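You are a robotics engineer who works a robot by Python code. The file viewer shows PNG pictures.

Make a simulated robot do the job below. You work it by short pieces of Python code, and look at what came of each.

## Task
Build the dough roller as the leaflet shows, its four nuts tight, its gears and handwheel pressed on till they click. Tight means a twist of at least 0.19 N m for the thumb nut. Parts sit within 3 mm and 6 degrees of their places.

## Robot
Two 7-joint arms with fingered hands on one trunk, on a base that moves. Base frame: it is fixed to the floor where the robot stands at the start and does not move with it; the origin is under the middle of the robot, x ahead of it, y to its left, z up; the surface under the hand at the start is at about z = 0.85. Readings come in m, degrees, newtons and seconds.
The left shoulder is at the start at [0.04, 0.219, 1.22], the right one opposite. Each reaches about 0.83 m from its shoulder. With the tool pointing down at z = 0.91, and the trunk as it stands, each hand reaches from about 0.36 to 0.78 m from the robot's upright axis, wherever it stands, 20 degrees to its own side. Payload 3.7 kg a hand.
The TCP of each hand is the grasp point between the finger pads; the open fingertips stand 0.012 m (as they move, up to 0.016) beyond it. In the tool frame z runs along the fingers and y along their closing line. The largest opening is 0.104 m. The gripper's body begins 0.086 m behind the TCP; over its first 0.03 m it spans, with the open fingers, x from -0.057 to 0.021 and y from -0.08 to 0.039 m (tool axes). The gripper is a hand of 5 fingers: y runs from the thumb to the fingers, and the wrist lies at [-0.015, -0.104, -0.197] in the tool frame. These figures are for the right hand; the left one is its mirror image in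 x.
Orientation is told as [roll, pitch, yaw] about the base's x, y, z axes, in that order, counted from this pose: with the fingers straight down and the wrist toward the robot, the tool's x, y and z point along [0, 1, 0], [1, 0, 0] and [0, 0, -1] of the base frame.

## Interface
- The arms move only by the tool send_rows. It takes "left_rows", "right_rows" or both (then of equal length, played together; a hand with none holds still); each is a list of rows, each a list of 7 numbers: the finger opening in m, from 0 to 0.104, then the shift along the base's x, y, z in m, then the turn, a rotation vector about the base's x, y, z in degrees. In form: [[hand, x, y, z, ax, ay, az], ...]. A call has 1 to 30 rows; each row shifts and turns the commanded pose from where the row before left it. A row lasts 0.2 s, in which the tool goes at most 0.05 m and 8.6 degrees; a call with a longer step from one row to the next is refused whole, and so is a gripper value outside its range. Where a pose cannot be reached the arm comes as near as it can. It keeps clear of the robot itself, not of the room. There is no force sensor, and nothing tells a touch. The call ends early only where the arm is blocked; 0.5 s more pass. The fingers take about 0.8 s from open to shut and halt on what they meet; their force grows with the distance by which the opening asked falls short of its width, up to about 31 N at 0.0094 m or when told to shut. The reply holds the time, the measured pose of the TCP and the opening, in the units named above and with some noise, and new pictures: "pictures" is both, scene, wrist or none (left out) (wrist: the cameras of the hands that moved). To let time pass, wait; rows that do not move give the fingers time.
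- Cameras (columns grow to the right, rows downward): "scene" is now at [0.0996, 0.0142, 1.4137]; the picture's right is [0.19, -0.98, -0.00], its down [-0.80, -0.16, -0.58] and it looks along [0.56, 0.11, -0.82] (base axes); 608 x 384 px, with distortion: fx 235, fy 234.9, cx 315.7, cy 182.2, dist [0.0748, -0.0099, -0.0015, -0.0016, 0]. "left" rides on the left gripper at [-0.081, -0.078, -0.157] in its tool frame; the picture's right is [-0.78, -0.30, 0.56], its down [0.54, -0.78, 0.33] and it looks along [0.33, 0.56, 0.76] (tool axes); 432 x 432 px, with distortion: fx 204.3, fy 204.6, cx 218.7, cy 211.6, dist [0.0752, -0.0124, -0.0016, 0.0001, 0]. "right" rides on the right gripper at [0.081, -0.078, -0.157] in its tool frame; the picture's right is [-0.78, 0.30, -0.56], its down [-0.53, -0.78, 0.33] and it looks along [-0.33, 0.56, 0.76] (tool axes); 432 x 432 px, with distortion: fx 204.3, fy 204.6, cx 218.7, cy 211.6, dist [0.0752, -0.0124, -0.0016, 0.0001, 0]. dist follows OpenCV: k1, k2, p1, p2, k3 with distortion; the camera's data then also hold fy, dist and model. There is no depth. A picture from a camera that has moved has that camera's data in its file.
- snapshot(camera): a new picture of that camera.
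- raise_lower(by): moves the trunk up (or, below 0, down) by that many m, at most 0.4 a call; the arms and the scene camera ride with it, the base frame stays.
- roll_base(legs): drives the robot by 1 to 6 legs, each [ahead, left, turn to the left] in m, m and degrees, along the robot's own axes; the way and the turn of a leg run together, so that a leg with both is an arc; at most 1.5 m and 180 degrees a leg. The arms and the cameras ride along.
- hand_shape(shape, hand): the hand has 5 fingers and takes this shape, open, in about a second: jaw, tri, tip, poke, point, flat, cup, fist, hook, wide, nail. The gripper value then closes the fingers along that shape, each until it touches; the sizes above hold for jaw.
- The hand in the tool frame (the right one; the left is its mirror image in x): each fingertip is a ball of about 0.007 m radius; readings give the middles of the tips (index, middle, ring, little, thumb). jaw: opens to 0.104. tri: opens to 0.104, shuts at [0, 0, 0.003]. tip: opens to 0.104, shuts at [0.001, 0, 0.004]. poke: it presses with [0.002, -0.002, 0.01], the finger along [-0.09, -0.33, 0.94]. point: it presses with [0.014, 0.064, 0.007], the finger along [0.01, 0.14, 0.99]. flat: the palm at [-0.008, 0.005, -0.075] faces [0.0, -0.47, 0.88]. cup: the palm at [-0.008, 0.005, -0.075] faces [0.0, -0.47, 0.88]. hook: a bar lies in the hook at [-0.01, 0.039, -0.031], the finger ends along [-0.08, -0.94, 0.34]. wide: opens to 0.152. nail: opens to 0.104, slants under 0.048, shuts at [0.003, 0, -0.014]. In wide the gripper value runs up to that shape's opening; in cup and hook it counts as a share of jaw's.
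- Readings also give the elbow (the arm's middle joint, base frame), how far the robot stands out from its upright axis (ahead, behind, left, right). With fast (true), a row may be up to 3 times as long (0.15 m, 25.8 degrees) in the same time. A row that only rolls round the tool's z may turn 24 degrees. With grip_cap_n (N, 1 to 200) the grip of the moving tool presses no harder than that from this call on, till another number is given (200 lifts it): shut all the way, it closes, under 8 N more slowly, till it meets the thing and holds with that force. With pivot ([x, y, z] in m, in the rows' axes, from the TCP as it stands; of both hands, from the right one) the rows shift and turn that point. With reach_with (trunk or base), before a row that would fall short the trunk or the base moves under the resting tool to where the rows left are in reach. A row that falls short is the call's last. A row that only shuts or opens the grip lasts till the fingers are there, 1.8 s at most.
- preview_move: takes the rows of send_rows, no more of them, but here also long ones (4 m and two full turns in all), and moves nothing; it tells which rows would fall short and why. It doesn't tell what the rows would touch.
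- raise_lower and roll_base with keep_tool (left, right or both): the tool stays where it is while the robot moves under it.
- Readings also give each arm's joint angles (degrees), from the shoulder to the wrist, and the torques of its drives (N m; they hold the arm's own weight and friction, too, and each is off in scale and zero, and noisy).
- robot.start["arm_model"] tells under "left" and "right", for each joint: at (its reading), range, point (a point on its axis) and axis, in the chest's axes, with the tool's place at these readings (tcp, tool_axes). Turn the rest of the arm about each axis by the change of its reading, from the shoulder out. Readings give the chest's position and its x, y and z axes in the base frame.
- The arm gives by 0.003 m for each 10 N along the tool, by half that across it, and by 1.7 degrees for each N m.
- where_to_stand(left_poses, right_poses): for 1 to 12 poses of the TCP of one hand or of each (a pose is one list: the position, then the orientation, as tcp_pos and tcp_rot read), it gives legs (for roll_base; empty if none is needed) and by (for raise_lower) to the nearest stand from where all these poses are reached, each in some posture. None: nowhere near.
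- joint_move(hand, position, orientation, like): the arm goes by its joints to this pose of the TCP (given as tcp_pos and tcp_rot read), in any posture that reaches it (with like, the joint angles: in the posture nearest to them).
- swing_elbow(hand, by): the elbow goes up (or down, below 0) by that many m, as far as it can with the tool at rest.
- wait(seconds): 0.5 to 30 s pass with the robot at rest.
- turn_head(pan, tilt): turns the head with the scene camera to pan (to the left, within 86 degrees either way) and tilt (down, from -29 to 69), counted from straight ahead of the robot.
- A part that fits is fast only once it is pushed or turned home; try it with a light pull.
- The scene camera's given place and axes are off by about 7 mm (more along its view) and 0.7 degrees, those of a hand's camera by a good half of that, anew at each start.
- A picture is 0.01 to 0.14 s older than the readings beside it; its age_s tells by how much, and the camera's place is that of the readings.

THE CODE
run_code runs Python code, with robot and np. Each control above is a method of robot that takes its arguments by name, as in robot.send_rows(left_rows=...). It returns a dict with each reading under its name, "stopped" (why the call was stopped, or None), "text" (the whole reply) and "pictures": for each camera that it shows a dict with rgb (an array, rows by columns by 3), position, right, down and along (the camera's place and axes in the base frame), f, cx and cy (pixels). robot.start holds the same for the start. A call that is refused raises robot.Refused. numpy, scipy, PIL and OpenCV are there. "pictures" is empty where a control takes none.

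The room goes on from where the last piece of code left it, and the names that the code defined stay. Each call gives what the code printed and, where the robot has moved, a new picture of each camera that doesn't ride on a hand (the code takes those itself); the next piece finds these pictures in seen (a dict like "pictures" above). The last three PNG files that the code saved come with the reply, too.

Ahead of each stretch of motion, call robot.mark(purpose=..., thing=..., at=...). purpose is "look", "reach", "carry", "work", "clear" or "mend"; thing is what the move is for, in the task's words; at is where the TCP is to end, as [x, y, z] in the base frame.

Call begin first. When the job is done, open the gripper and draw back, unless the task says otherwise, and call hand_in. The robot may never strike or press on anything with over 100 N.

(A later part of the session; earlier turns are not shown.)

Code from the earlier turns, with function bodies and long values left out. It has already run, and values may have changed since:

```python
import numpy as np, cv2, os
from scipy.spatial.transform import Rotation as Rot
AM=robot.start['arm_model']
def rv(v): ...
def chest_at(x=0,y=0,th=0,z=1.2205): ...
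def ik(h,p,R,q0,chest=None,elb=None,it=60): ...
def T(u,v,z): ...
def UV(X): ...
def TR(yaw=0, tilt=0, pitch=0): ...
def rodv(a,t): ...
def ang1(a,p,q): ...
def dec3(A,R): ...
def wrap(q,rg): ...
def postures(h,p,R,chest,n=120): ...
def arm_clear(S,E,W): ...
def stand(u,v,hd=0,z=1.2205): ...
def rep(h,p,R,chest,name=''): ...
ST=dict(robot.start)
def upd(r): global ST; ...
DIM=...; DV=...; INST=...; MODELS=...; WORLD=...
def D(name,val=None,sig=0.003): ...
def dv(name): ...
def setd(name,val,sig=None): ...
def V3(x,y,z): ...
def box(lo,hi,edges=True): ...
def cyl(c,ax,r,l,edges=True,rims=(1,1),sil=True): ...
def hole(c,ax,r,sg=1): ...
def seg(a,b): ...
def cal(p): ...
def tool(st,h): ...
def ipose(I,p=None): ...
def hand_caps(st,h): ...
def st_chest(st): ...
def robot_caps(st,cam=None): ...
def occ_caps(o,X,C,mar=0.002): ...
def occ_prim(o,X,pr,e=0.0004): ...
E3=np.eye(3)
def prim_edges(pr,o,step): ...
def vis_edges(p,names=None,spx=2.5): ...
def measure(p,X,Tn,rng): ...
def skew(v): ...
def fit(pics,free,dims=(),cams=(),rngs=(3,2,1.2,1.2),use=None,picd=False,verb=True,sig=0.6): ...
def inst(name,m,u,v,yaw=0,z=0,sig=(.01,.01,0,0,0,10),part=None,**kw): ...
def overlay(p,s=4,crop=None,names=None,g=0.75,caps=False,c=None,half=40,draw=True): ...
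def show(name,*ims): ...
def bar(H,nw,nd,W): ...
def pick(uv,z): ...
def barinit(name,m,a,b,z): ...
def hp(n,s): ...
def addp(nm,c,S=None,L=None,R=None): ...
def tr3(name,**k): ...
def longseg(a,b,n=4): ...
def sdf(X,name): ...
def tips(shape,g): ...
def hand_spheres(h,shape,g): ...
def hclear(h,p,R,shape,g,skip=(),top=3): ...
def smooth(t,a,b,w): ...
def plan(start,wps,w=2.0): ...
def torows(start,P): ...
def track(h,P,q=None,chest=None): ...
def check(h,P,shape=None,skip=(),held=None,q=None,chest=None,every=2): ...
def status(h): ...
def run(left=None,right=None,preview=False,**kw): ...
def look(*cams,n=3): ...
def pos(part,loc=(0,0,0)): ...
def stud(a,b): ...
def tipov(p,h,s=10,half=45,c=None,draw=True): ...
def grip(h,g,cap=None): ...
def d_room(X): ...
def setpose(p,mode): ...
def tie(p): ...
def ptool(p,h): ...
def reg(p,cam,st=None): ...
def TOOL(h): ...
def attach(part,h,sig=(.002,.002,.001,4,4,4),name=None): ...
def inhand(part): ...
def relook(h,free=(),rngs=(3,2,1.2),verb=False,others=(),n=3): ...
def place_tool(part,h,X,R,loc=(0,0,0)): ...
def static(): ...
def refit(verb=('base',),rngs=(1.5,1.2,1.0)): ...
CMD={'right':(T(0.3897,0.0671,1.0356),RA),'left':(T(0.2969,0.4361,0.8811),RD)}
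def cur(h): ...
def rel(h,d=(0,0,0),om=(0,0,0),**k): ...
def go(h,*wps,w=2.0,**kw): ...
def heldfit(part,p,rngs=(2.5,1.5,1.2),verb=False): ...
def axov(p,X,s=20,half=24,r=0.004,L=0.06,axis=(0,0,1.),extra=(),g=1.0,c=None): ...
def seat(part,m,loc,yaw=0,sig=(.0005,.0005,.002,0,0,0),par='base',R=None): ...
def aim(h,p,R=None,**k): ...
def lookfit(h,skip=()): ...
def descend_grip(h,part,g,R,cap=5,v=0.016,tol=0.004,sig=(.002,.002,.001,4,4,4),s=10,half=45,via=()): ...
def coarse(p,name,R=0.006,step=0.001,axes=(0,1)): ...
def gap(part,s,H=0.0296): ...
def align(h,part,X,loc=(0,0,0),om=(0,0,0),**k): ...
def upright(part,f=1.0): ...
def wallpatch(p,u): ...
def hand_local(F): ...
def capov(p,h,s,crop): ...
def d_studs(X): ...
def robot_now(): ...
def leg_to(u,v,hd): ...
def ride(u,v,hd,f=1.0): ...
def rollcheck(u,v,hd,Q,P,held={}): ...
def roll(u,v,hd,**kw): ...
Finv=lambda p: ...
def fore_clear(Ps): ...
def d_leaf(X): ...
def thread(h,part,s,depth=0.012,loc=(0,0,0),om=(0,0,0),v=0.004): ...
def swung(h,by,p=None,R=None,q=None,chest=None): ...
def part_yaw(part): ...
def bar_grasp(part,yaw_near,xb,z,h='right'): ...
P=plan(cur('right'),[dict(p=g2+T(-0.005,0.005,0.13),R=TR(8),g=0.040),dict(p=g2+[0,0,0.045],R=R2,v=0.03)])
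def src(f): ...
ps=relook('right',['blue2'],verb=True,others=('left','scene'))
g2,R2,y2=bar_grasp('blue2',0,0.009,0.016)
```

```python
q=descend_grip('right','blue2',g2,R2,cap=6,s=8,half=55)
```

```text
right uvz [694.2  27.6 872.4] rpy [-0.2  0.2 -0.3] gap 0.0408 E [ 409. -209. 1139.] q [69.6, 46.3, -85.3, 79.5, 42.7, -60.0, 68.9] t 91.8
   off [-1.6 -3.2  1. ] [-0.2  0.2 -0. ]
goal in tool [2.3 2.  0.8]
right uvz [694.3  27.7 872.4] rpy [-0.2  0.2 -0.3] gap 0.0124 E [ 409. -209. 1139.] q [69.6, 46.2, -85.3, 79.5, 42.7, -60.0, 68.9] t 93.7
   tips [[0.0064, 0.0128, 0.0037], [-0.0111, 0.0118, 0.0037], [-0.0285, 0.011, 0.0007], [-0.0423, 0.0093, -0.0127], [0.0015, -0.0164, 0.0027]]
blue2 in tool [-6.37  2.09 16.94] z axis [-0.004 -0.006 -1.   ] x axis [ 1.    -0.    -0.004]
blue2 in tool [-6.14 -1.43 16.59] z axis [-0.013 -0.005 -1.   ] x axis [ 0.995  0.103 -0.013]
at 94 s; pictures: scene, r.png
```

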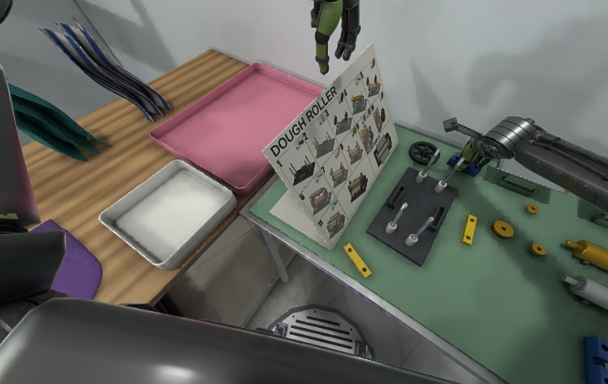

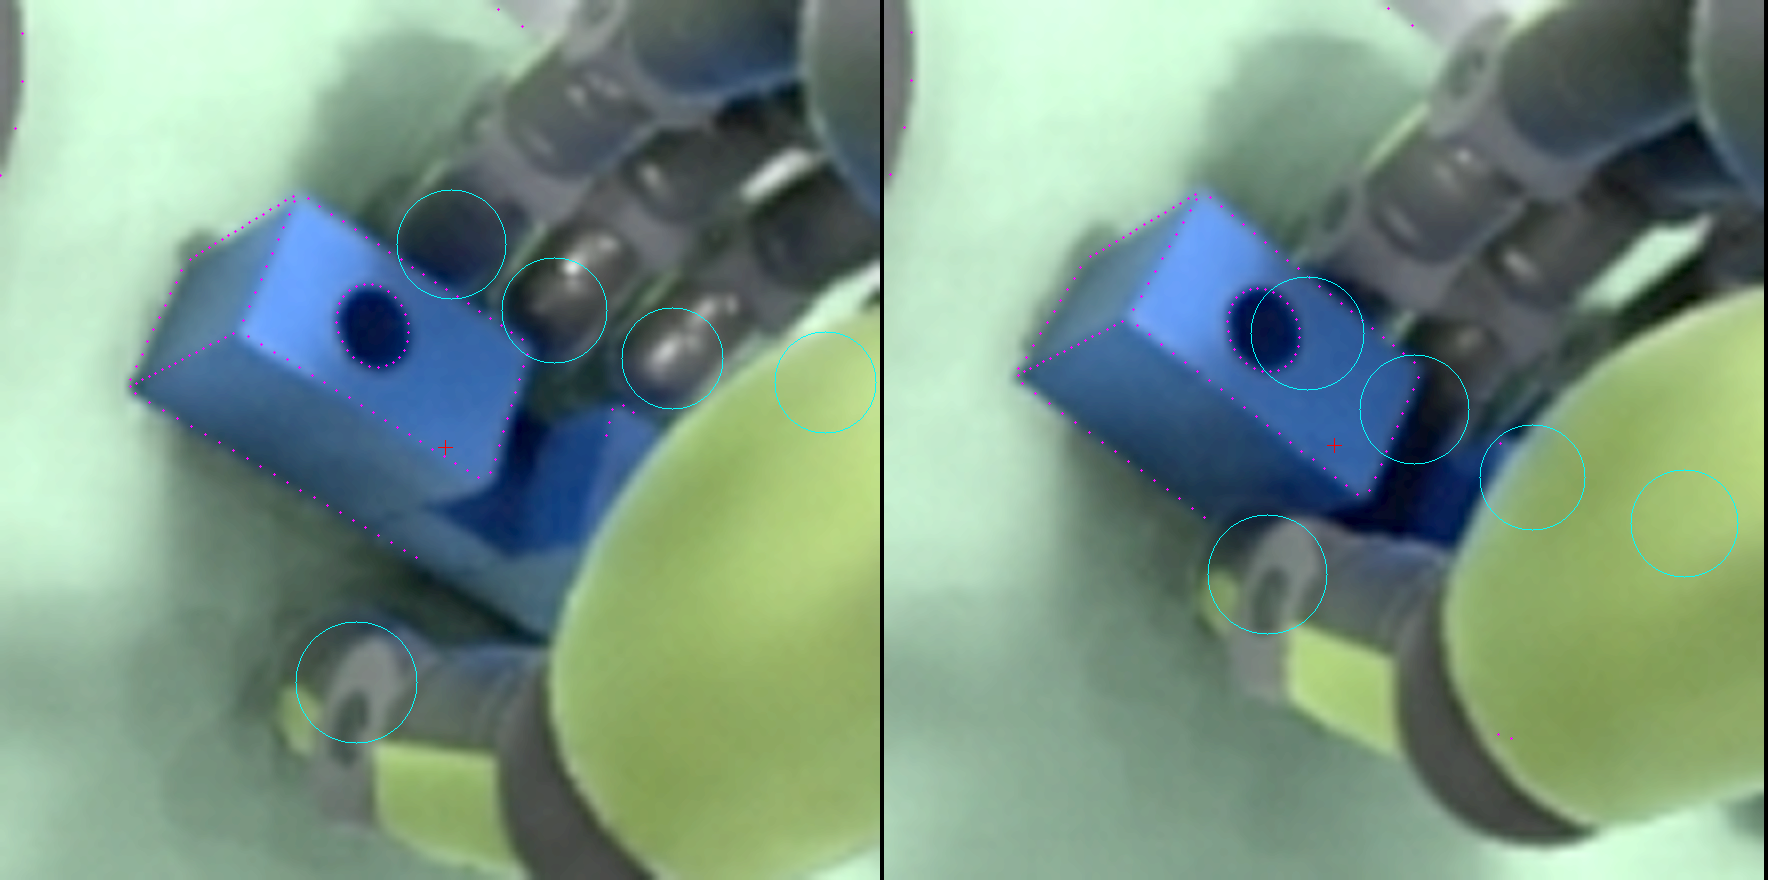

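```python
def surf(m,step=0.004):
    out=[]
    for pr in MODELS[m]:
        if pr['k']=='box':
            lo=pr['lo']@DV;hi=pr['hi']@DV; G=np.stack(np.meshgrid(*[np.linspace(a,b,max(2,int((b-a)/step)+1)) for a,b in zip(lo,hi)],indexing='ij'),-1).reshape(-1,3)
            out.append(G[(np.isclose(G,lo)|np.isclose(G,hi)).any(1)])
        elif pr['k']=='cyl':
            c=pr['c']@DV;ax=pr['ax'];l=pr['l']@DV;r=pr['r']@DV
            for rr,ls in ((r,np.linspace(0,l,max(2,int(l/step)+1))),(0.6*r,[0,l]),(0.01*r,[0,l])):
                t=np.linspace(0,2*np.pi,max(8,int(2*np.pi*rr/step)),endpoint=False); N=np.cos(t)[:,None]*E3[(ax+1)%3]+np.sin(t)[:,None]*E3[(ax+2)%3]
                for z in ls: out.append(c+rr*N+z*E3[ax])
    return np.vstack(out)
def pclear(part,p,R,skip=(),top=2):
    I=INST[WORLD[part]]; X=(surf(I['m'])@I['R'].T+I['t'])@R.T+p; out=[]; d=d_room(X)
    for j,nm in enumerate(['leaflet','wallR','wallB','table']):
        if nm not in skip: out.append((round(float(d[:,j].min())*1e3,1),nm))
    for k,n in WORLD.items():
        if k in skip or k in('mat',part) or INST[n].get('hand'): continue
        if np.linalg.norm(ipose(INST[n])[0]-p)<0.42: out.append((round(float(sdf(X,n).min())*1e3,1),k))
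    return sorted(out)[:top]
def pcheck(part,P,every=1,skip=()):
    print('part:',[(i,)+pclear(part,p,R,skip,1)[0] for i,(p,R,g) in enumerate(P) if i%every==0 or i==len(P)-1])
def turn_to(part,Rw,sym=None):
    """rotation vector (deg, base axes) that brings the held part's axes to Rw (or to Rw turned by 180 about its z)"""
    R=ipose(INST[WORLD[part]])[1]; c=[Rw]+([Rw@rv([0,0,180])] if sym else [])
    return min((Rot.from_matrix(x@R.T).as_rotvec(degrees=True) for x in c),key=np.linalg.norm)
def Rbar(): return ipose(INST[WORLD['base']])[1]@rv([0,0,90])
def mids(a): return (stud(a,1)+stud(a,-1))/2
def gaps(part,a):
    o=[]
    for s in (1,-1):
        b=pos(part,(s*dv('sw')/2,0,0)); st=min((stud(a,1),stud(a,-1)),key=lambda x:np.linalg.norm((x-b)[:2])); o.append((UV(b-st)*1e3).round(2))
    print('holes - studs',o,'turn needed',UV(turn_to(part,Rbar(),1)).round(2))
om=turn_to('blue2',Rbar(),1); print(om)
w=align('right','blue2',mids(1)+[0,0,0.014],om=om,v=0.03)
p0=CMD['right'][0]
P=plan(cur('right'),[dict(p=p0+[0,0,0.02],v=0.015),dict(p=np.r_[(0.75*p0+0.25*w['p'])[:2],w['p'][2]+0.008],R=w['R'],v=0.04),w],w=2)
check('right',P,held=0.018); pcheck('blue2',P)
```

```text
[-0.4732 -0.1123  2.4915]
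0 [696.  31. 875.] g0 E [ 411. -205. 1140.] q [ 70.  45. -85.  78.  43. -59.  69.] arm [236. 247. 152. 170.  31.] [(7.0, 'table', 'mid2'), (11.2, 'tray1', 'lit1')] 
2 [691.  33. 913.] g0 E [ 412. -213. 1155.] q [ 73.  47. -84.  82.  45. -64.  67.] arm [254. 239. 156. 208.  64.] [(18.0, 'tray1', 'lit2'), (45.0, 'table', 'mid2')] 
4 [677.  41. 985.] g0 E [ 413. -222. 1184.] q [ 80.  49. -82.  89.  50. -73.  65.] arm [286. 230. 171. 265. 132.] [(62.0, 'wallB', 'ring1'), (63.4, 'tray1', 'ring2')] 
6 [ 650.   54. 1034.] g0 E [ 414. -223. 1203.] q [ 84.  50. -80.  96.  53. -80.  66.] arm [300. 229. 197. 284. 180.] [(57.9, 'base', 'thb2'), (88.0, 'wallB', 'ring1')] 
8 [ 601.   80. 1031.] g0 E [ 417. -218. 1201.] q [ 84.  49. -81. 106.  52. -86.  75.] arm [277. 234. 246. 282. 186.] [(28.0, 'base', 'thb2'), (123.2, 'spB', 'thb2')] 
10 [ 577.   93. 1029.] g0 E [ 419. -212. 1199.] q [ 84.  48. -81. 110.  51. -89.  79.] arm [266. 240. 270. 281. 184.] [(22.9, 'base', 'ix2'), (120.1, 'spC', 'ix2')] 
part: [(0, 0.8, 'table'), (1, 12.9, 'table'), (2, 21.0, 'tray1'), (3, 25.0, 'tray1'), (4, 44.5, 'tray1'), (5, 74.8, 'tray1'), (6, 66.5, 'base'), (7, 42.6, 'base'), (8, 19.7, 'base'), (9, 12.0, 'base'), (10, 11.5, 'base')]
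at 94 s; pictures: none, as the robot has not moved
```

```python
print(AM['right']['rg'].tolist())
robot.mark(purpose='carry',thing='blue block',at=[float(x) for x in w['p']+[0,0,-0.07]])
run(right=P)
pr,pl,ps=relook('right',others=('left','scene'))
heldfit('blue2',[pr,pl,ps],(3,2,1.2),verb=True); gaps('blue2',1)
show('r.png',overlay(pr,8,c=mids(1),half=55),overlay(pl,10,c=mids(1),half=44))
```

```text
[[-66.0, 170.0], [-23.0, 147.0], [-147.0, 147.0], [2.0, 144.0], [-164.0, 164.0], [-115.0, 115.0], [-172.0, 172.0]]
right uvz [ 575.9   91.8 1031.5] rpy [-0.5 -0.2  2.1] gap 0.0118 E [ 421. -215. 1203.] q [84.8, 48.0, -81.9, 111.1, 51.3, -89.9, 80.2] t 96.5
   off [-1.  -0.7  2.2] [ 0.  -0.2 -0.1]
blue2_h32 uvz [ 574.6   85.  1014.1] rpy [-0.7  0.5 86.3] sd [0.27 0.37 0.46] [0.5 0.5 0.5] n 155 mad 0.13
blue2 in tool [-6.65 -1.85 16.34] z axis [-0.003 -0.009 -1.   ] x axis [ 0.995  0.101 -0.004]
holes - studs [array([ 0.4 ,  1.14, 12.8 ]), array([ 0.43,  1.14, 13.27])] turn needed [ 0.56  0.66 -0.03]
at 96 s; pictures: scene, r.png
```

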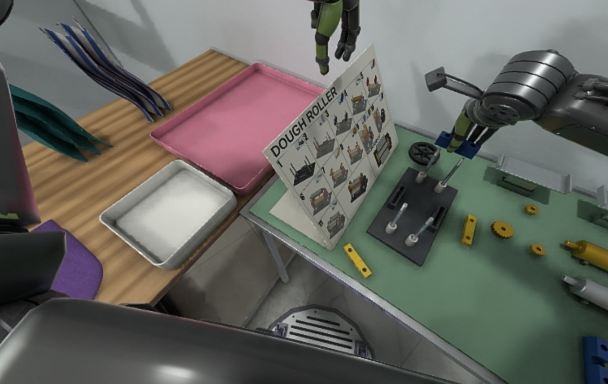

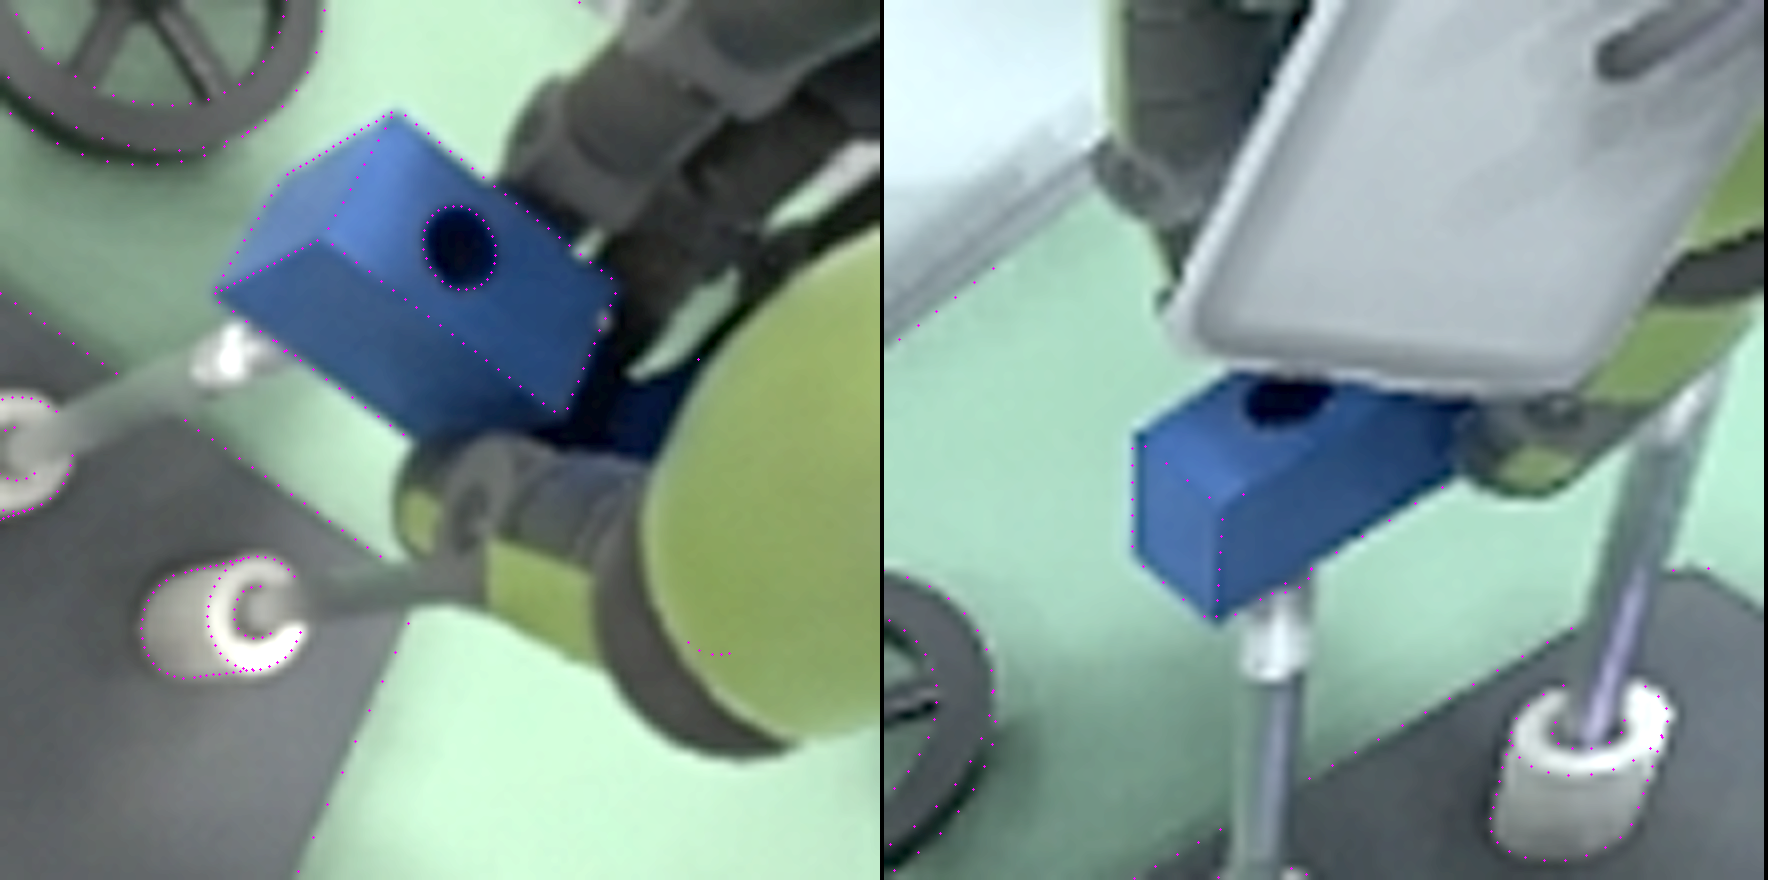

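```python
def bar_on(part,a,others=('left','scene'),tol=0.0012,h='right',hov=0.004):
    s=mids(a)
    go(h,align(h,part,s+[0,0,hov],om=turn_to(part,Rbar(),1)*[0.5,0.5,1],v=0.005),w=1)
    pp=relook(h,others=others); pp=pp if others else [pp]; heldfit(part,pp); gaps(part,a)
    e=pos(part)-s
    if np.linalg.norm(e[:2])>0.003: print('too far off'); return pp[0],False
    return thread(h,part,s,om=turn_to(part,Rbar(),1)*[0,0,1])
p,ok=bar_on('blue2',1); print(ok); gaps('blue2',1)
pl=look('left')
show('r.png',overlay(p,8,c=mids(1),half=55),overlay(pl,10,c=mids(1),half=44))
```

```text
right uvz [ 576.6   89.  1020.7] rpy [-0.3  0.1  2.1] gap 0.0098 E [ 417. -215. 1199.] q [83.5, 48.5, -82.0, 111.0, 50.6, -88.6, 80.5] t 97.6
   off [ 0.1 -2.3  0.5] [-0.1 -0.2 -0.1]
blue2 in tool [-7.04 -1.51 16.83] z axis [-0.008 -0.045 -0.999] x axis [ 0.997  0.071 -0.012]
holes - studs [array([ 0.57, -0.86,  3.03]), array([ 2.14, -0.93,  2.62])] turn needed [-0.34  2.26 -1.72]
right uvz [ 574.7   90.8 1005.5] rpy [-0.5 -0.1  0.5] gap 0.0097 E [ 418. -212. 1191.] q [81.9, 47.9, -82.8, 111.2, 48.4, -89.0, 82.9] t 99.0
   off [-0.7 -1.4  0.1] [-0.2 -0.4  0. ]
blue2 in tool [-7.28 -1.24 16.93] z axis [ 0.01  -0.036 -0.999] x axis [0.997 0.072 0.008]
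slip [-0.2  0.3  0.1] now [ -0.3  -0.5 -11.2]
True
holes - studs [array([ -0.39,  -0.53, -11.68]), array([ -0.25,  -0.53, -10.76])] turn needed [ 1.14  2.   -0.17]
at 99 s; pictures: scene, r.png
```

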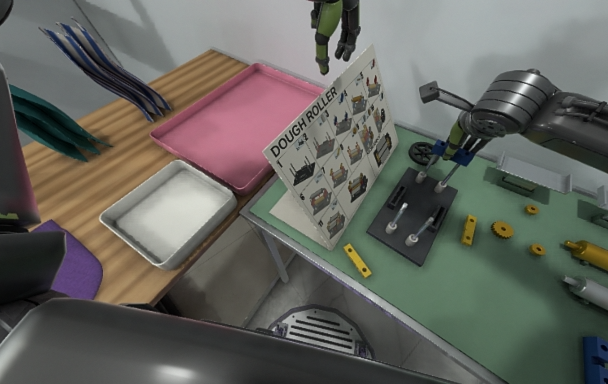

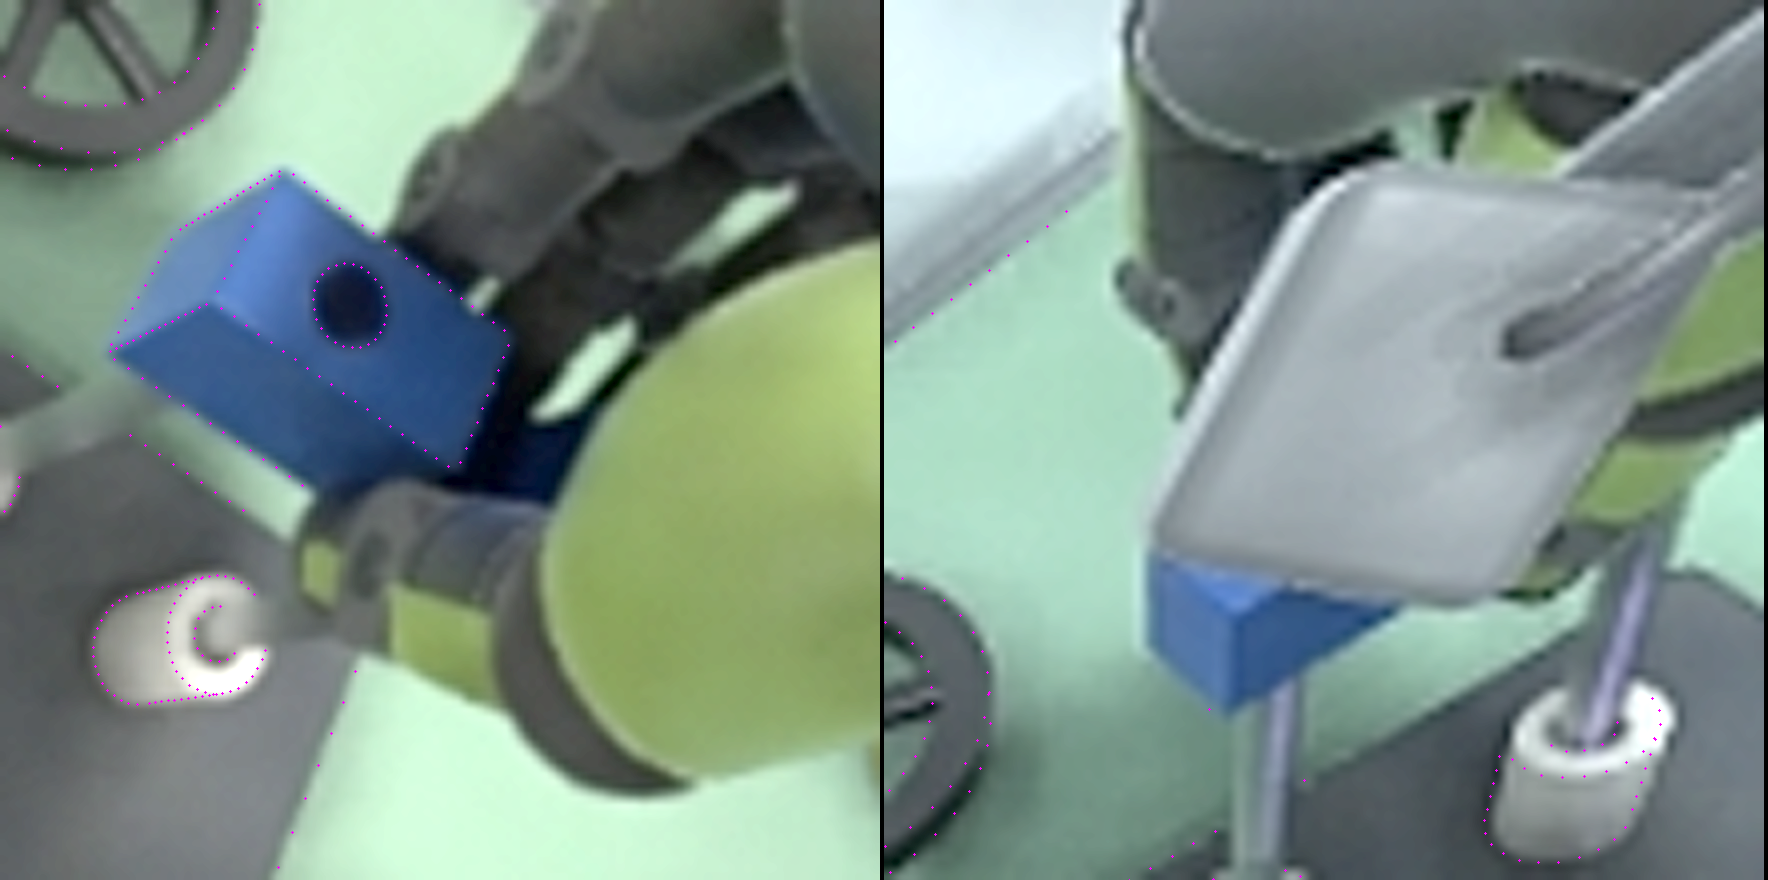

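```python
om=turn_to('blue2',Rbar(),1)
for d in (0.05,0.06,0.07,0.075,0.08,0.085,0.09,0.102):
    w=align('right','blue2',mids(1)+[0,0,-d],om=om*0.7)
    Ph,r,N=hand_spheres('right','jaw',0.018); X=Ph@w['R'].T+w['p']; e=sdf(X,'base')-r; k=[i for i in np.argsort(e) if N[i] not in('ix2','mid2','ring2','lit2','thb2')][:1]
    q,_,_,Ps=track('right',[(w['p'],w['R'],0)]*2)[-1]
    print(d,'stud above TCP',round((stud(1,1)-w['p'])[2]*1e3),[(N[i],round(e[i]*1e3,1)) for i in k],hclear('right',w['p'],w['R'],'jaw',0.018,top=2),round(fore_clear(Ps)*1e3))
print(ST['right_fingertips'])
```

```text
0.05 stud above TCP 34 [('thb0', np.float64(15.4))] [(8.7, 'base', 'ix2'), (57.6, 'spC', 'ix2')] 132
0.06 stud above TCP 44 [('thb0', np.float64(10.1))] [(8.7, 'base', 'ix2'), (47.7, 'spC', 'ix2')] 124
0.07 stud above TCP 54 [('thb0', np.float64(7.8))] [(7.8, 'base', 'thb0'), (37.9, 'spC', 'ix2')] 115
0.075 stud above TCP 59 [('thb0', np.float64(7.8))] [(7.8, 'base', 'thb0'), (33.1, 'spC', 'ix2')] 111
0.08 stud above TCP 64 [('thb0', np.float64(6.7))] [(6.7, 'base', 'thb0'), (28.3, 'spC', 'ix2')] 107
0.085 stud above TCP 69 [('palm3', np.float64(4.7))] [(4.7, 'base', 'palm3'), (23.5, 'spC', 'ix2')] 103
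0.09 stud above TCP 74 [('palm3', np.float64(0.4))] [(0.4, 'base', 'palm3'), (18.9, 'spC', 'ix2')] 99
0.102 stud above TCP 86 [('palm3', np.float64(-7.4))] [(-7.4, 'base', 'palm3'), (8.5, 'spC', 'ix2')] 89
[[0.0062, 0.0133, 0.0039], [-0.0112, 0.0131, 0.004], [-0.0281, 0.0113, 0.0013], [-0.0432, 0.01, -0.0115], [0.0003, -0.0161, 0.0032]]
at 99 s; pictures: none, as the robot has not moved
```

```python
w=align('right','blue2',mids(1)+[0,0,-0.082],om=om*0.6,v=0.014)
go('right',w,w=2)
t0=INST[WORLD['blue2']]['t'].copy()
p=relook('right'); heldfit('blue2',p); gaps('blue2',1); print('slip',(INST[WORLD['blue2']]['t']-t0)*1e3)
im1=overlay(p,8,c=pos('blue2',(0,0,0.02)),half=55)
if pos('blue2')[2]-mids(1)[2]<-0.07:
    robot.mark(purpose='clear',thing='blue block',at=[float(x) for x in CMD['right'][0]])
    grip('right',0.044)
    seat('blue2','blue',(dv('sl')/2,0,dv('bH')+dv('spH')),90,sig=(.0005,.0005,.004,1,1,1))
    pr,pl,ps=relook('right',['blue2'],others=('left','scene'),verb=True); print(INST[WORLD['blue2']]['t']*1e3)
    show('r.png',im1,overlay(pr,8,c=pos('blue2',(0,0,0.02)),half=55))
    show('l.png',overlay(pl,10,c=pos('blue2'),half=44),overlay(ps,14,c=pos('blue2'),half=32))
else: show('r.png',im1)
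```

```text
right uvz [575.4  90.5 936.3] rpy [0.3 1.2 0.4] gap 0.011 E [ 413. -213. 1164.] q [75.6, 47.4, -87.2, 108.5, 42.1, -81.8, 86.5] t 101.0
   off [-0.8 -2.   1.6] [-0.1 -0.3  0. ]
blue2 in tool [-6.84 -1.33 16.73] z axis [-0.008 -0.037 -0.999] x axis [ 0.998  0.07  -0.01 ]
holes - studs [array([ -0.49,   0.84, -81.93]), array([ -0.38,   0.84, -82.58])] turn needed [-0.65  1.06 -0.12]
slip [ 0.4387 -0.0947 -0.2004]
right uvz [573.8  91.5 936.5] rpy [0.3 1.2 0.3] gap 0.043 E [ 413. -213. 1164.] q [75.6, 47.3, -87.2, 108.4, 42.2, -81.8, 86.6] t 102.4
   tips [[0.0057, 0.0294, 0.0033], [-0.0107, 0.029, 0.0041], [-0.0266, 0.0301, 0.001], [-0.0425, 0.0318, -0.012], [0.0003, -0.0296, 0.0028]]
blue2_s33 uvz [574.1  84.1 900.3] rpy [-0.4 -0.  86.2] sd [0.34 0.27 0.63] [0.5 0.6 0.4] n 111 mad 0.18
[91.9804  0.2831 43.5623]
at 102 s; pictures: scene, r.png, l.png
```

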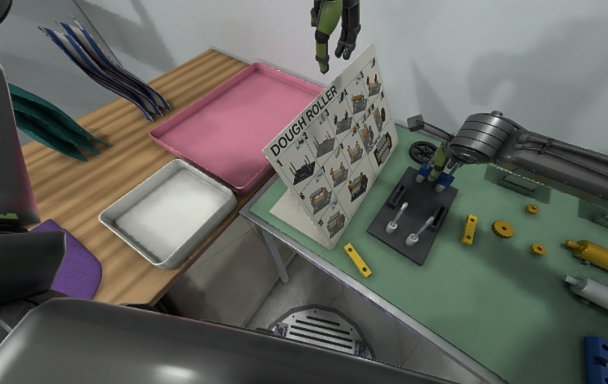

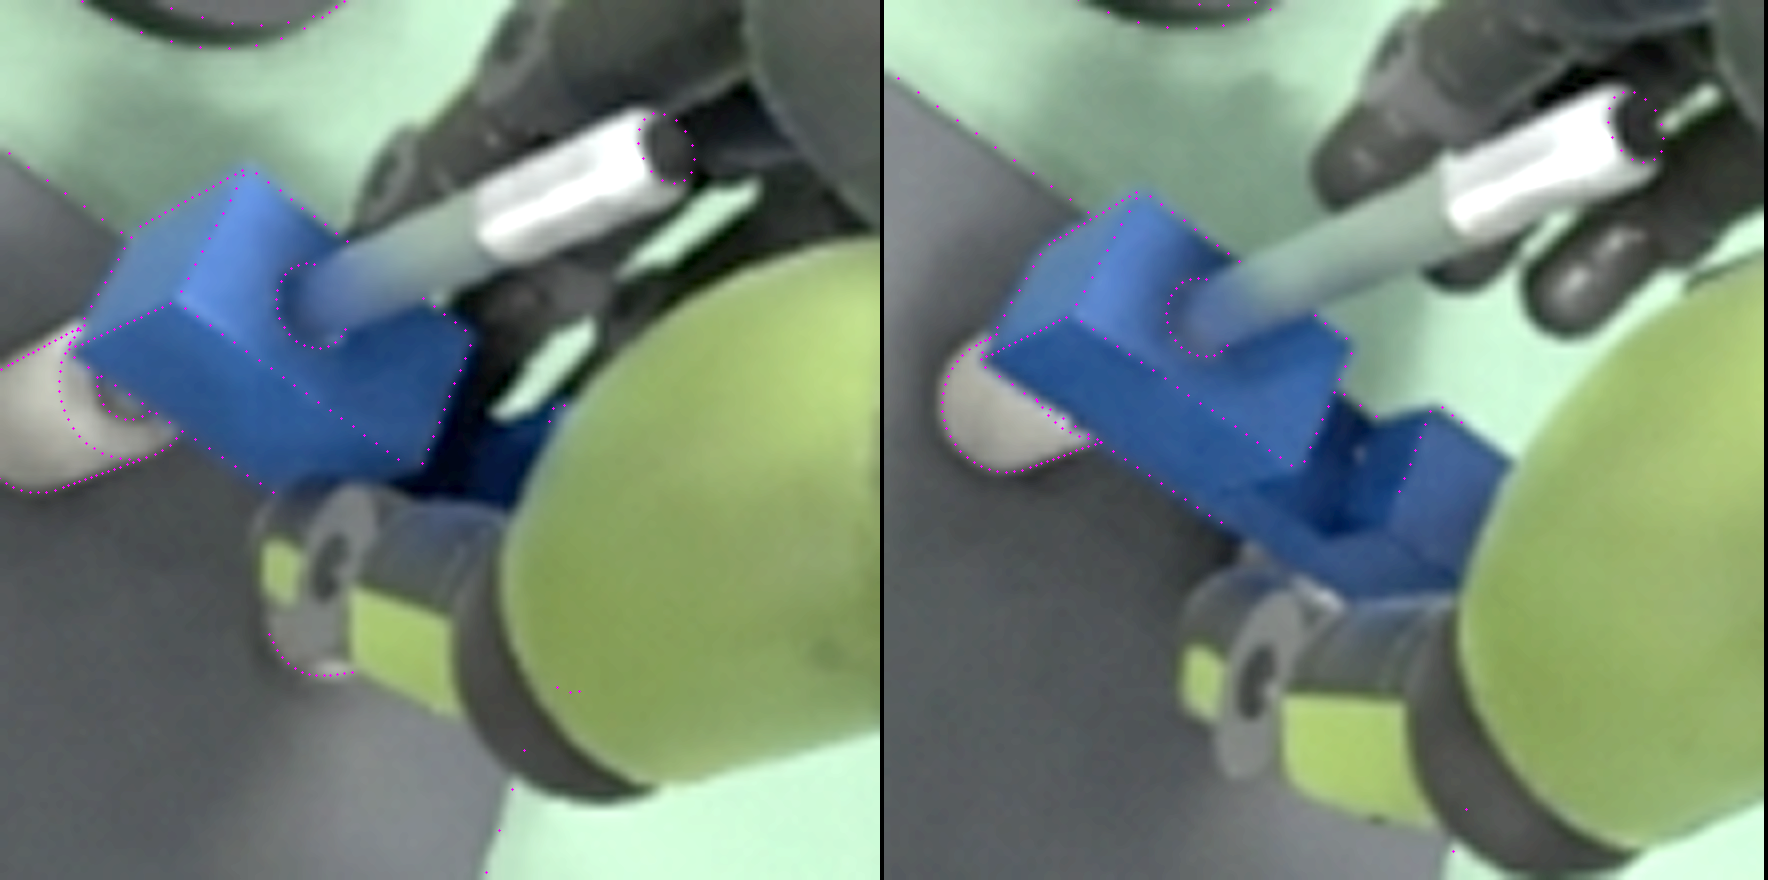

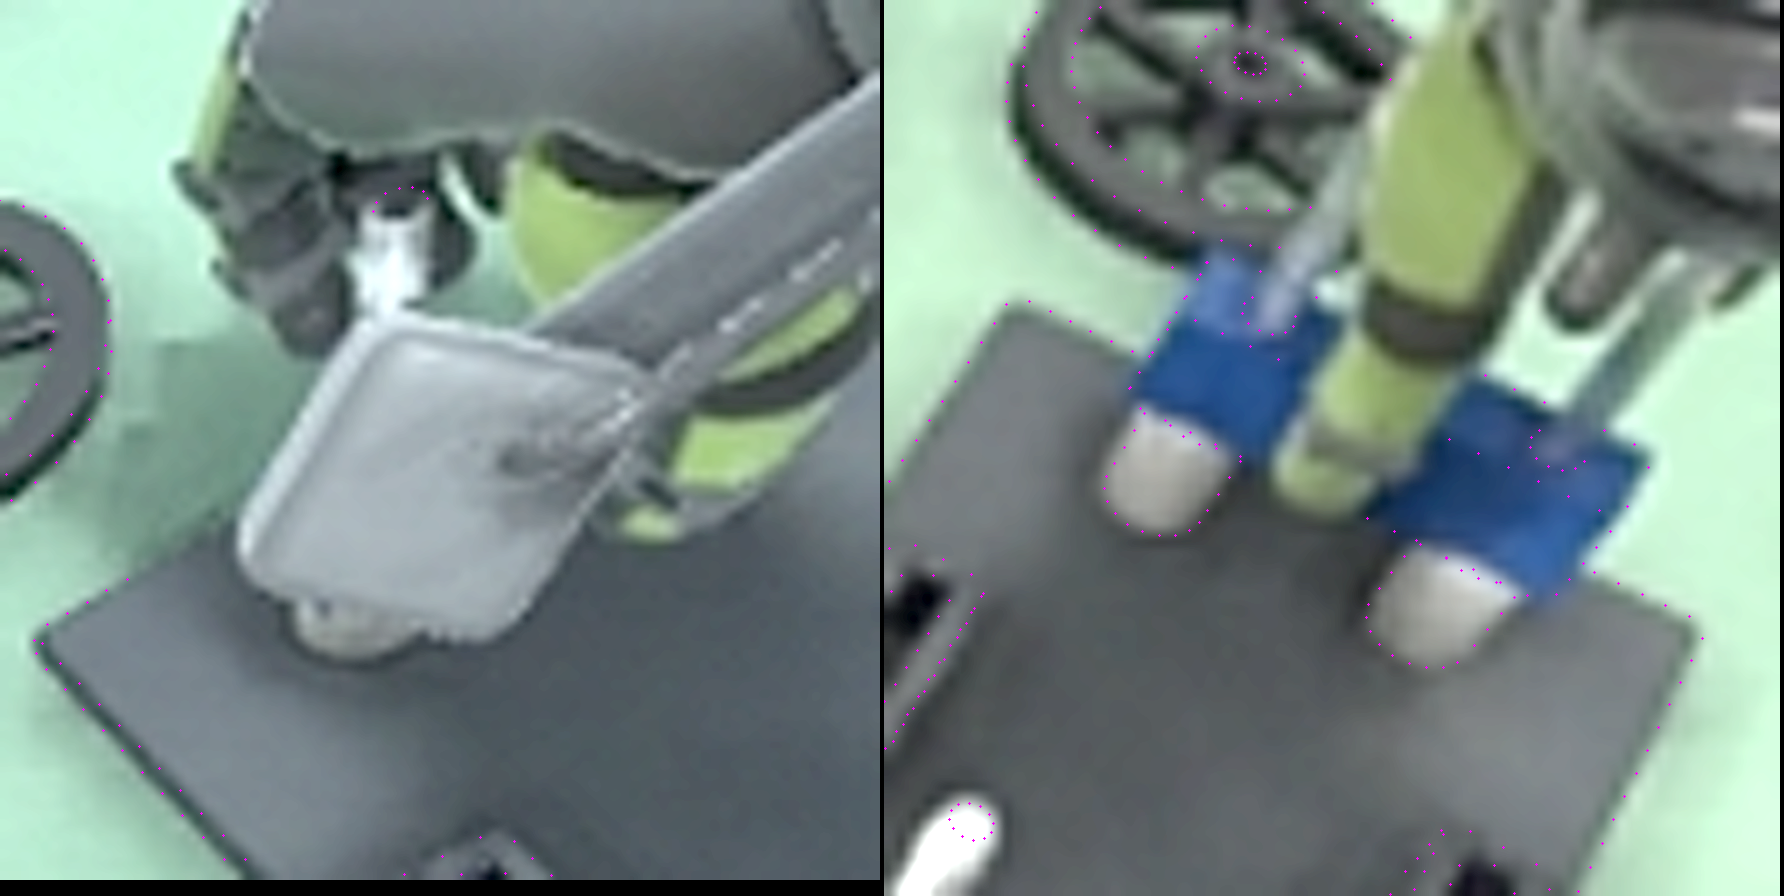

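```python
zt=dv('zt'); by=part_yaw('base')
print({k:(UV(pos(k))*1e3).round(0).tolist()+[round(part_yaw(k),1)] for k in WORLD if k[:2]!='sp'})
print(ST['chest position'],ST['right_elbow'],[ (k,v) for k,v in ST.items() if 'stand' in k or 'out' in k])
near=mids(-1); far=mids(1); mid=(near+far)/2
def poses():
    L=[]
    for y in (91.6,-88.4): L.append(('blue1 %d'%y,pos('blue1',(0,0,0.016)),TR(y)))
    L+=[('near hi',near+[0,0,0.035],TR(by)),('near lo',near+[0,0,-0.065],TR(by)),('far hi',far+[0,0,0.035],TR(by)),('far lo',far+[0,0,-0.065],TR(by))]
    L+=[('gold',pos('gold'),TR(0)),('silver',pos('silver'),TR(0))]
    for pt in (0,-25): L+=[('rol hi p%d'%pt,mid+[0,0,0.035],TR(by-90,0,pt)),('rol lo p%d'%pt,mid+[0,0,-0.08],TR(by-90,0,pt))]
    L+=[('red1',pos('red1',(0,0,0.02)),TR(19.6)),('red2',pos('red2',(0,0,0.02)),TR(2)),('cap1',pos('cap1',(0,0,0.012)),TR(92.6)),('cap2',pos('cap2',(0,0,0.012)),TR(-25))]
    return L
for st in [(-0.06,0.07,5),(-0.148,0.065,0),(-0.08,0.07,15)]:
    print('---',st); ch=stand(*st)
    for n,p,R in poses(): rep('right',p,R,ch,n)
```

```text
{'blue1': [357.0, -268.0, 857.0, np.float64(1.7)], 'red1': [367.0, -364.0, 857.0, np.float64(109.5)], 'red2': [312.0, -419.0, 857.0, np.float64(92.1)], 'cap1': [503.0, -39.0, 857.0, np.float64(2.9)], 'cap2': [287.0, 156.0, 857.0, np.float64(65.2)], 'nutA': [531.0, -171.0, 857.0, np.float64(0.0)], 'nutB': [639.0, -150.0, 857.0, np.float64(-0.0)], 'nutC': [291.0, -257.0, 857.0, np.float64(0.0)], 'nutD': [730.0, -441.0, 857.0, np.float64(0.0)], 'gearG': [545.0, -103.0, 857.0, np.float64(0.0)], 'gearS': [655.0, -437.0, 857.0, np.float64(0.0)], 'base': [482.0, 90.0, 857.0, np.float64(-3.7)], 'gold': [576.0, -316.0, 877.0, np.float64(-90.4)], 'silver': [486.0, -316.0, 875.0, np.float64(-90.4)], 'tray1': [701.0, -107.0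, 923.0, np.float64(89.9)], 'tray2': [699.0, -306.0, 923.0, np.float64(90.1)], 'wheel': [691.0, 131.0, 857.0, np.float64(-0.0)], 'mat': [508.0, 1.0, 857.0, np.float64(-0.5)], 'blue2': [574.0, 84.0, 900.0, np.float64(86.2)]}
[-0.0039, 0.1004, 1.2187] [0.4426, -0.1401, 1.1643] [("right joints allow a turn about the tool's z of", [110.0, -220.0]), ('stands out', [0.583, 0.3, 0.439, 0.505])]
--- (-0.06, 0.07, 5)
blue1 91 elbow z all 0.98..1.33 clear 0.98..1.33 [] best 0.097 [ 0.25 -0.3   1.33] [-62. 147. -16.  89.  38.  53.  26.]
blue1 -88 elbow z all 0.92..1.32 clear 0.92..1.32 [(np.float64(0.95), np.float64(1.1)), (np.float64(1.27), np.float64(1.31))] best 0.152 [ 0.26 -0.3   1.32] [ -65.  145.   19.  113. -103.   67.  -14.]
near hi elbow z all 1.12..1.47 clear 1.12..1.47 [] best 0.260 [ 0.18 -0.06  1.47] [ 145.  -11. -146.  114.  -90.   34.  -60.]
near lo elbow z all 0.94..1.39 clear 0.94..1.39 [] best 0.209 [ 0.25 -0.05  1.39] [ 126.  -11. -147.  111. -114.   43.  -41.]
far hi elbow z all 1.07..1.37 clear 1.07..1.37 [] best 0.269 [ 0.28 -0.1   1.37] [ 121.   -2. -146.   71.  -76.   41. -103.]
far lo elbow z all 1.02..1.30 clear 1.02..1.30 [] best 0.218 [ 0.3 -0.1  1.3] [ 107.   -1. -143.   69.  -95.   40.  -91.]
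gold elbow z all 1.00..1.27 clear 1.00..1.27 [] best 0.138 [ 0.31 -0.17  1.26] [100.   8. 143.  68. 105.  34.  88.]
silver elbow z all 0.95..1.33 clear 0.95..1.33 [] best 0.138 [ 0.28 -0.06  1.1 ] [ 68. -15.  90.  93. 148.  76. 100.]
rol hi p0 elbow z all 1.26..1.31 clear 1.26..1.31 [] best 0.166 [ 0.27 -0.    1.31] [ 110.  -20. -143.   42.  -53.  101.  -39.]
rol lo p0 elbow z all 1.16..1.22 clear 1.16..1.22 [] best 0.107 [ 0.28 -0.    1.22] [  93.  -19. -138.   36.  -68.   97.  -34.]
rol hi p-25 elbow z all 1.19..1.38 clear 1.19..1.38 [] best 0.259 [ 0.27 -0.09  1.37] [ 121.   -4. -142.   67.  -42.   74.  -37.]
rol lo p-25 elbow z all 1.08..1.31 clear 1.08..1.31 [] best 0.200 [ 0.3  -0.09  1.29] [ 106.   -3. -139.   65.  -56.   67.  -30.]
red1 elbow z all 0.93..1.35 clear 0.93..1.35 [] best 0.056 [ 0.24 -0.31  1.35] [-58. 147. -33. 103. 101.  44.  27.]
red2 elbow z all 0.92..1.36 clear 0.92..1.36 [] best 0.031 [ 0.25 -0.31  1.33] [-61. 147. -44. 109. 115.  53.  29.]
cap1 elbow z all 1.01..1.24 clear 1.01..1.24 [] best 0.164 [ 0.31 -0.23  1.24] [  98.   22. -147.   61.    1.   46.   78.]
cap2 elbow z all 0.93..1.27 clear 0.93..1.27 [(np.float64(0.93), np.float64(1.09))] best 0.121 [ 0.28 -0.01  1.27] [ 101.  -18. -129.  103. -107.   79.  -24.]
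--- (-0.148, 0.065, 0)
blue1 91 elbow z all 1.02..1.25 clear 1.02..1.25 [] best 0.097 [ 0.2  -0.21  1.25] [ 97.   8. 145.  59.  70.  81.  31.]
blue1 -88 elbow z all 0.96..1.28 clear 0.96..1.28 [(np.float64(0.99), np.float64(1.06))] best 0.163 [ 0.17 -0.29  1.28] [ 105.   27. -147.   87.  -96.   72.  -33.]
near hi elbow z all 1.03..1.42 clear 1.03..1.42 [] best 0.260 [ 0.17 -0.15  1.37] [ 120.    2. -126.   90.  -99.   56.  -84.]
near lo elbow z all 0.98..1.35 clear 0.98..1.35 [] best 0.209 [ 0.21 -0.16  1.27] [ 100.    4. -120.   87. -119.   62.  -79.]
far hi none
far lo none
gold none
silver elbow z all 1.01..1.25 clear 1.01..1.25 [] best 0.138 [ 0.21 -0.18  1.25] [ 99.   3. 146.  63. 100.  32.  94.]
rol hi p0 none
rol lo p0 none
rol hi p-25 none
rol lo p-25 none
red1 elbow z all 0.97..1.32 clear 0.97..1.32 [] best 0.056 [ 0.17 -0.14  1.06] [ 60.  -6.  78.  83. 158.  94.  91.]
red2 elbow z all 0.95..1.34 clear 0.95..1.34 [] best 0.031 [ 0.17 -0.15  1.07] [ 61.  -5.  86.  93. 155.  91.  93.]
cap1 none
cap2 elbow z all 0.96..1.25 clear 0.96..1.25 [] best 0.121 [ 0.2  -0.1   1.15] [  77.   -7. -106.   86. -133.   95.  -56.]
--- (-0.08, 0.07, 15)
blue1 91 elbow z all 0.98..1.33 clear 0.98..1.33 [] best 0.097 [ 0.29 -0.25  1.32] [-63. 146. -32.  91.  54.  62.  14.]
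blue1 -88 elbow z all 0.91..1.35 clear 0.91..1.35 [(np.float64(0.96), np.float64(1.11))] best 0.168 [ 0.29 -0.24  1.35] [ -57.  147.   -0.  116. -100.   53.   -9.]
near hi elbow z all 1.14..1.46 clear 1.14..1.46 [] best 0.260 [ 0.31 -0.19  1.33] [ 114.   28. -114.  118. -113.   81.  -68.]
near lo elbow z all 0.93..1.38 clear 0.93..1.38 [] best 0.209 [ 0.32 -0.2   1.18] [  81.   31.  -98.  116. -138.   93.  -74.]
far hi elbow z all 1.05..1.37 clear 1.05..1.37 [] best 0.269 [ 0.32 -0.16  1.32] [ 111.   23. -122.   78. -104.   60.  -99.]
far lo elbow z all 1.01..1.31 clear 1.01..1.31 [] best 0.218 [ 0.32 -0.1   1.31] [ 109.   12. -146.   76. -101.   41.  -85.]
gold elbow z all 0.99..1.28 clear 0.99..1.28 [] best 0.138 [ 0.33 -0.09  1.16] [ 80.   4. 105.  71. 133.  60. 102.]
silver elbow z all 0.94..1.34 clear 0.94..1.34 [] best 0.138 [ 0.29 -0.25  1.34] [-59. 146. -25.  95. 124.  25.  36.]
rol hi p0 elbow z all 1.28..1.33 clear 1.28..1.33 [] best 0.166 [ 0.29 -0.01  1.33] [ 114.   -7. -147.   54.  -52.   97.  -34.]
rol lo p0 elbow z all 1.17..1.26 clear 1.17..1.26 [] best 0.107 [ 0.32 -0.04  1.19] [  85.    3. -104.   49. -100.  109.  -26.]
rol hi p-25 elbow z all 1.20..1.38 clear 1.20..1.38 [] best 0.259 [ 0.29 -0.09  1.38] [ 124.    8. -146.   74.  -45.   72.  -34.]
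rol lo p-25 elbow z all 1.08..1.32 clear 1.08..1.32 [] best 0.200 [ 0.31 -0.08  1.32] [ 110.    7. -147.   73.  -52.   62.  -29.]
red1 elbow z all 0.93..1.35 clear 0.93..1.35 [] best 0.056 [ 0.29 -0.25  1.32] [-65. 146. -48. 104. 108.  60.  31.]
red2 elbow z all 0.92..1.36 clear 0.92..1.36 [] best 0.031 [ 0.28 -0.28  1.31] [-64. 140. -54. 108. 116.  62.  33.]
cap1 elbow z all 0.99..1.25 clear 0.99..1.25 [] best 0.164 [ 0.31 -0.24  1.25] [ 100.   36. -147.   67.   -4.   44.   79.]
cap2 elbow z all 0.92..1.32 clear 0.92..1.32 [(np.float64(0.93), np.float64(1.1))] best 0.121 [0.25 0.06 1.32] [ 112.  -20. -141.  108.  -98.   64.  -16.]
at 102 s; pictures: none, as the robot has not moved
```

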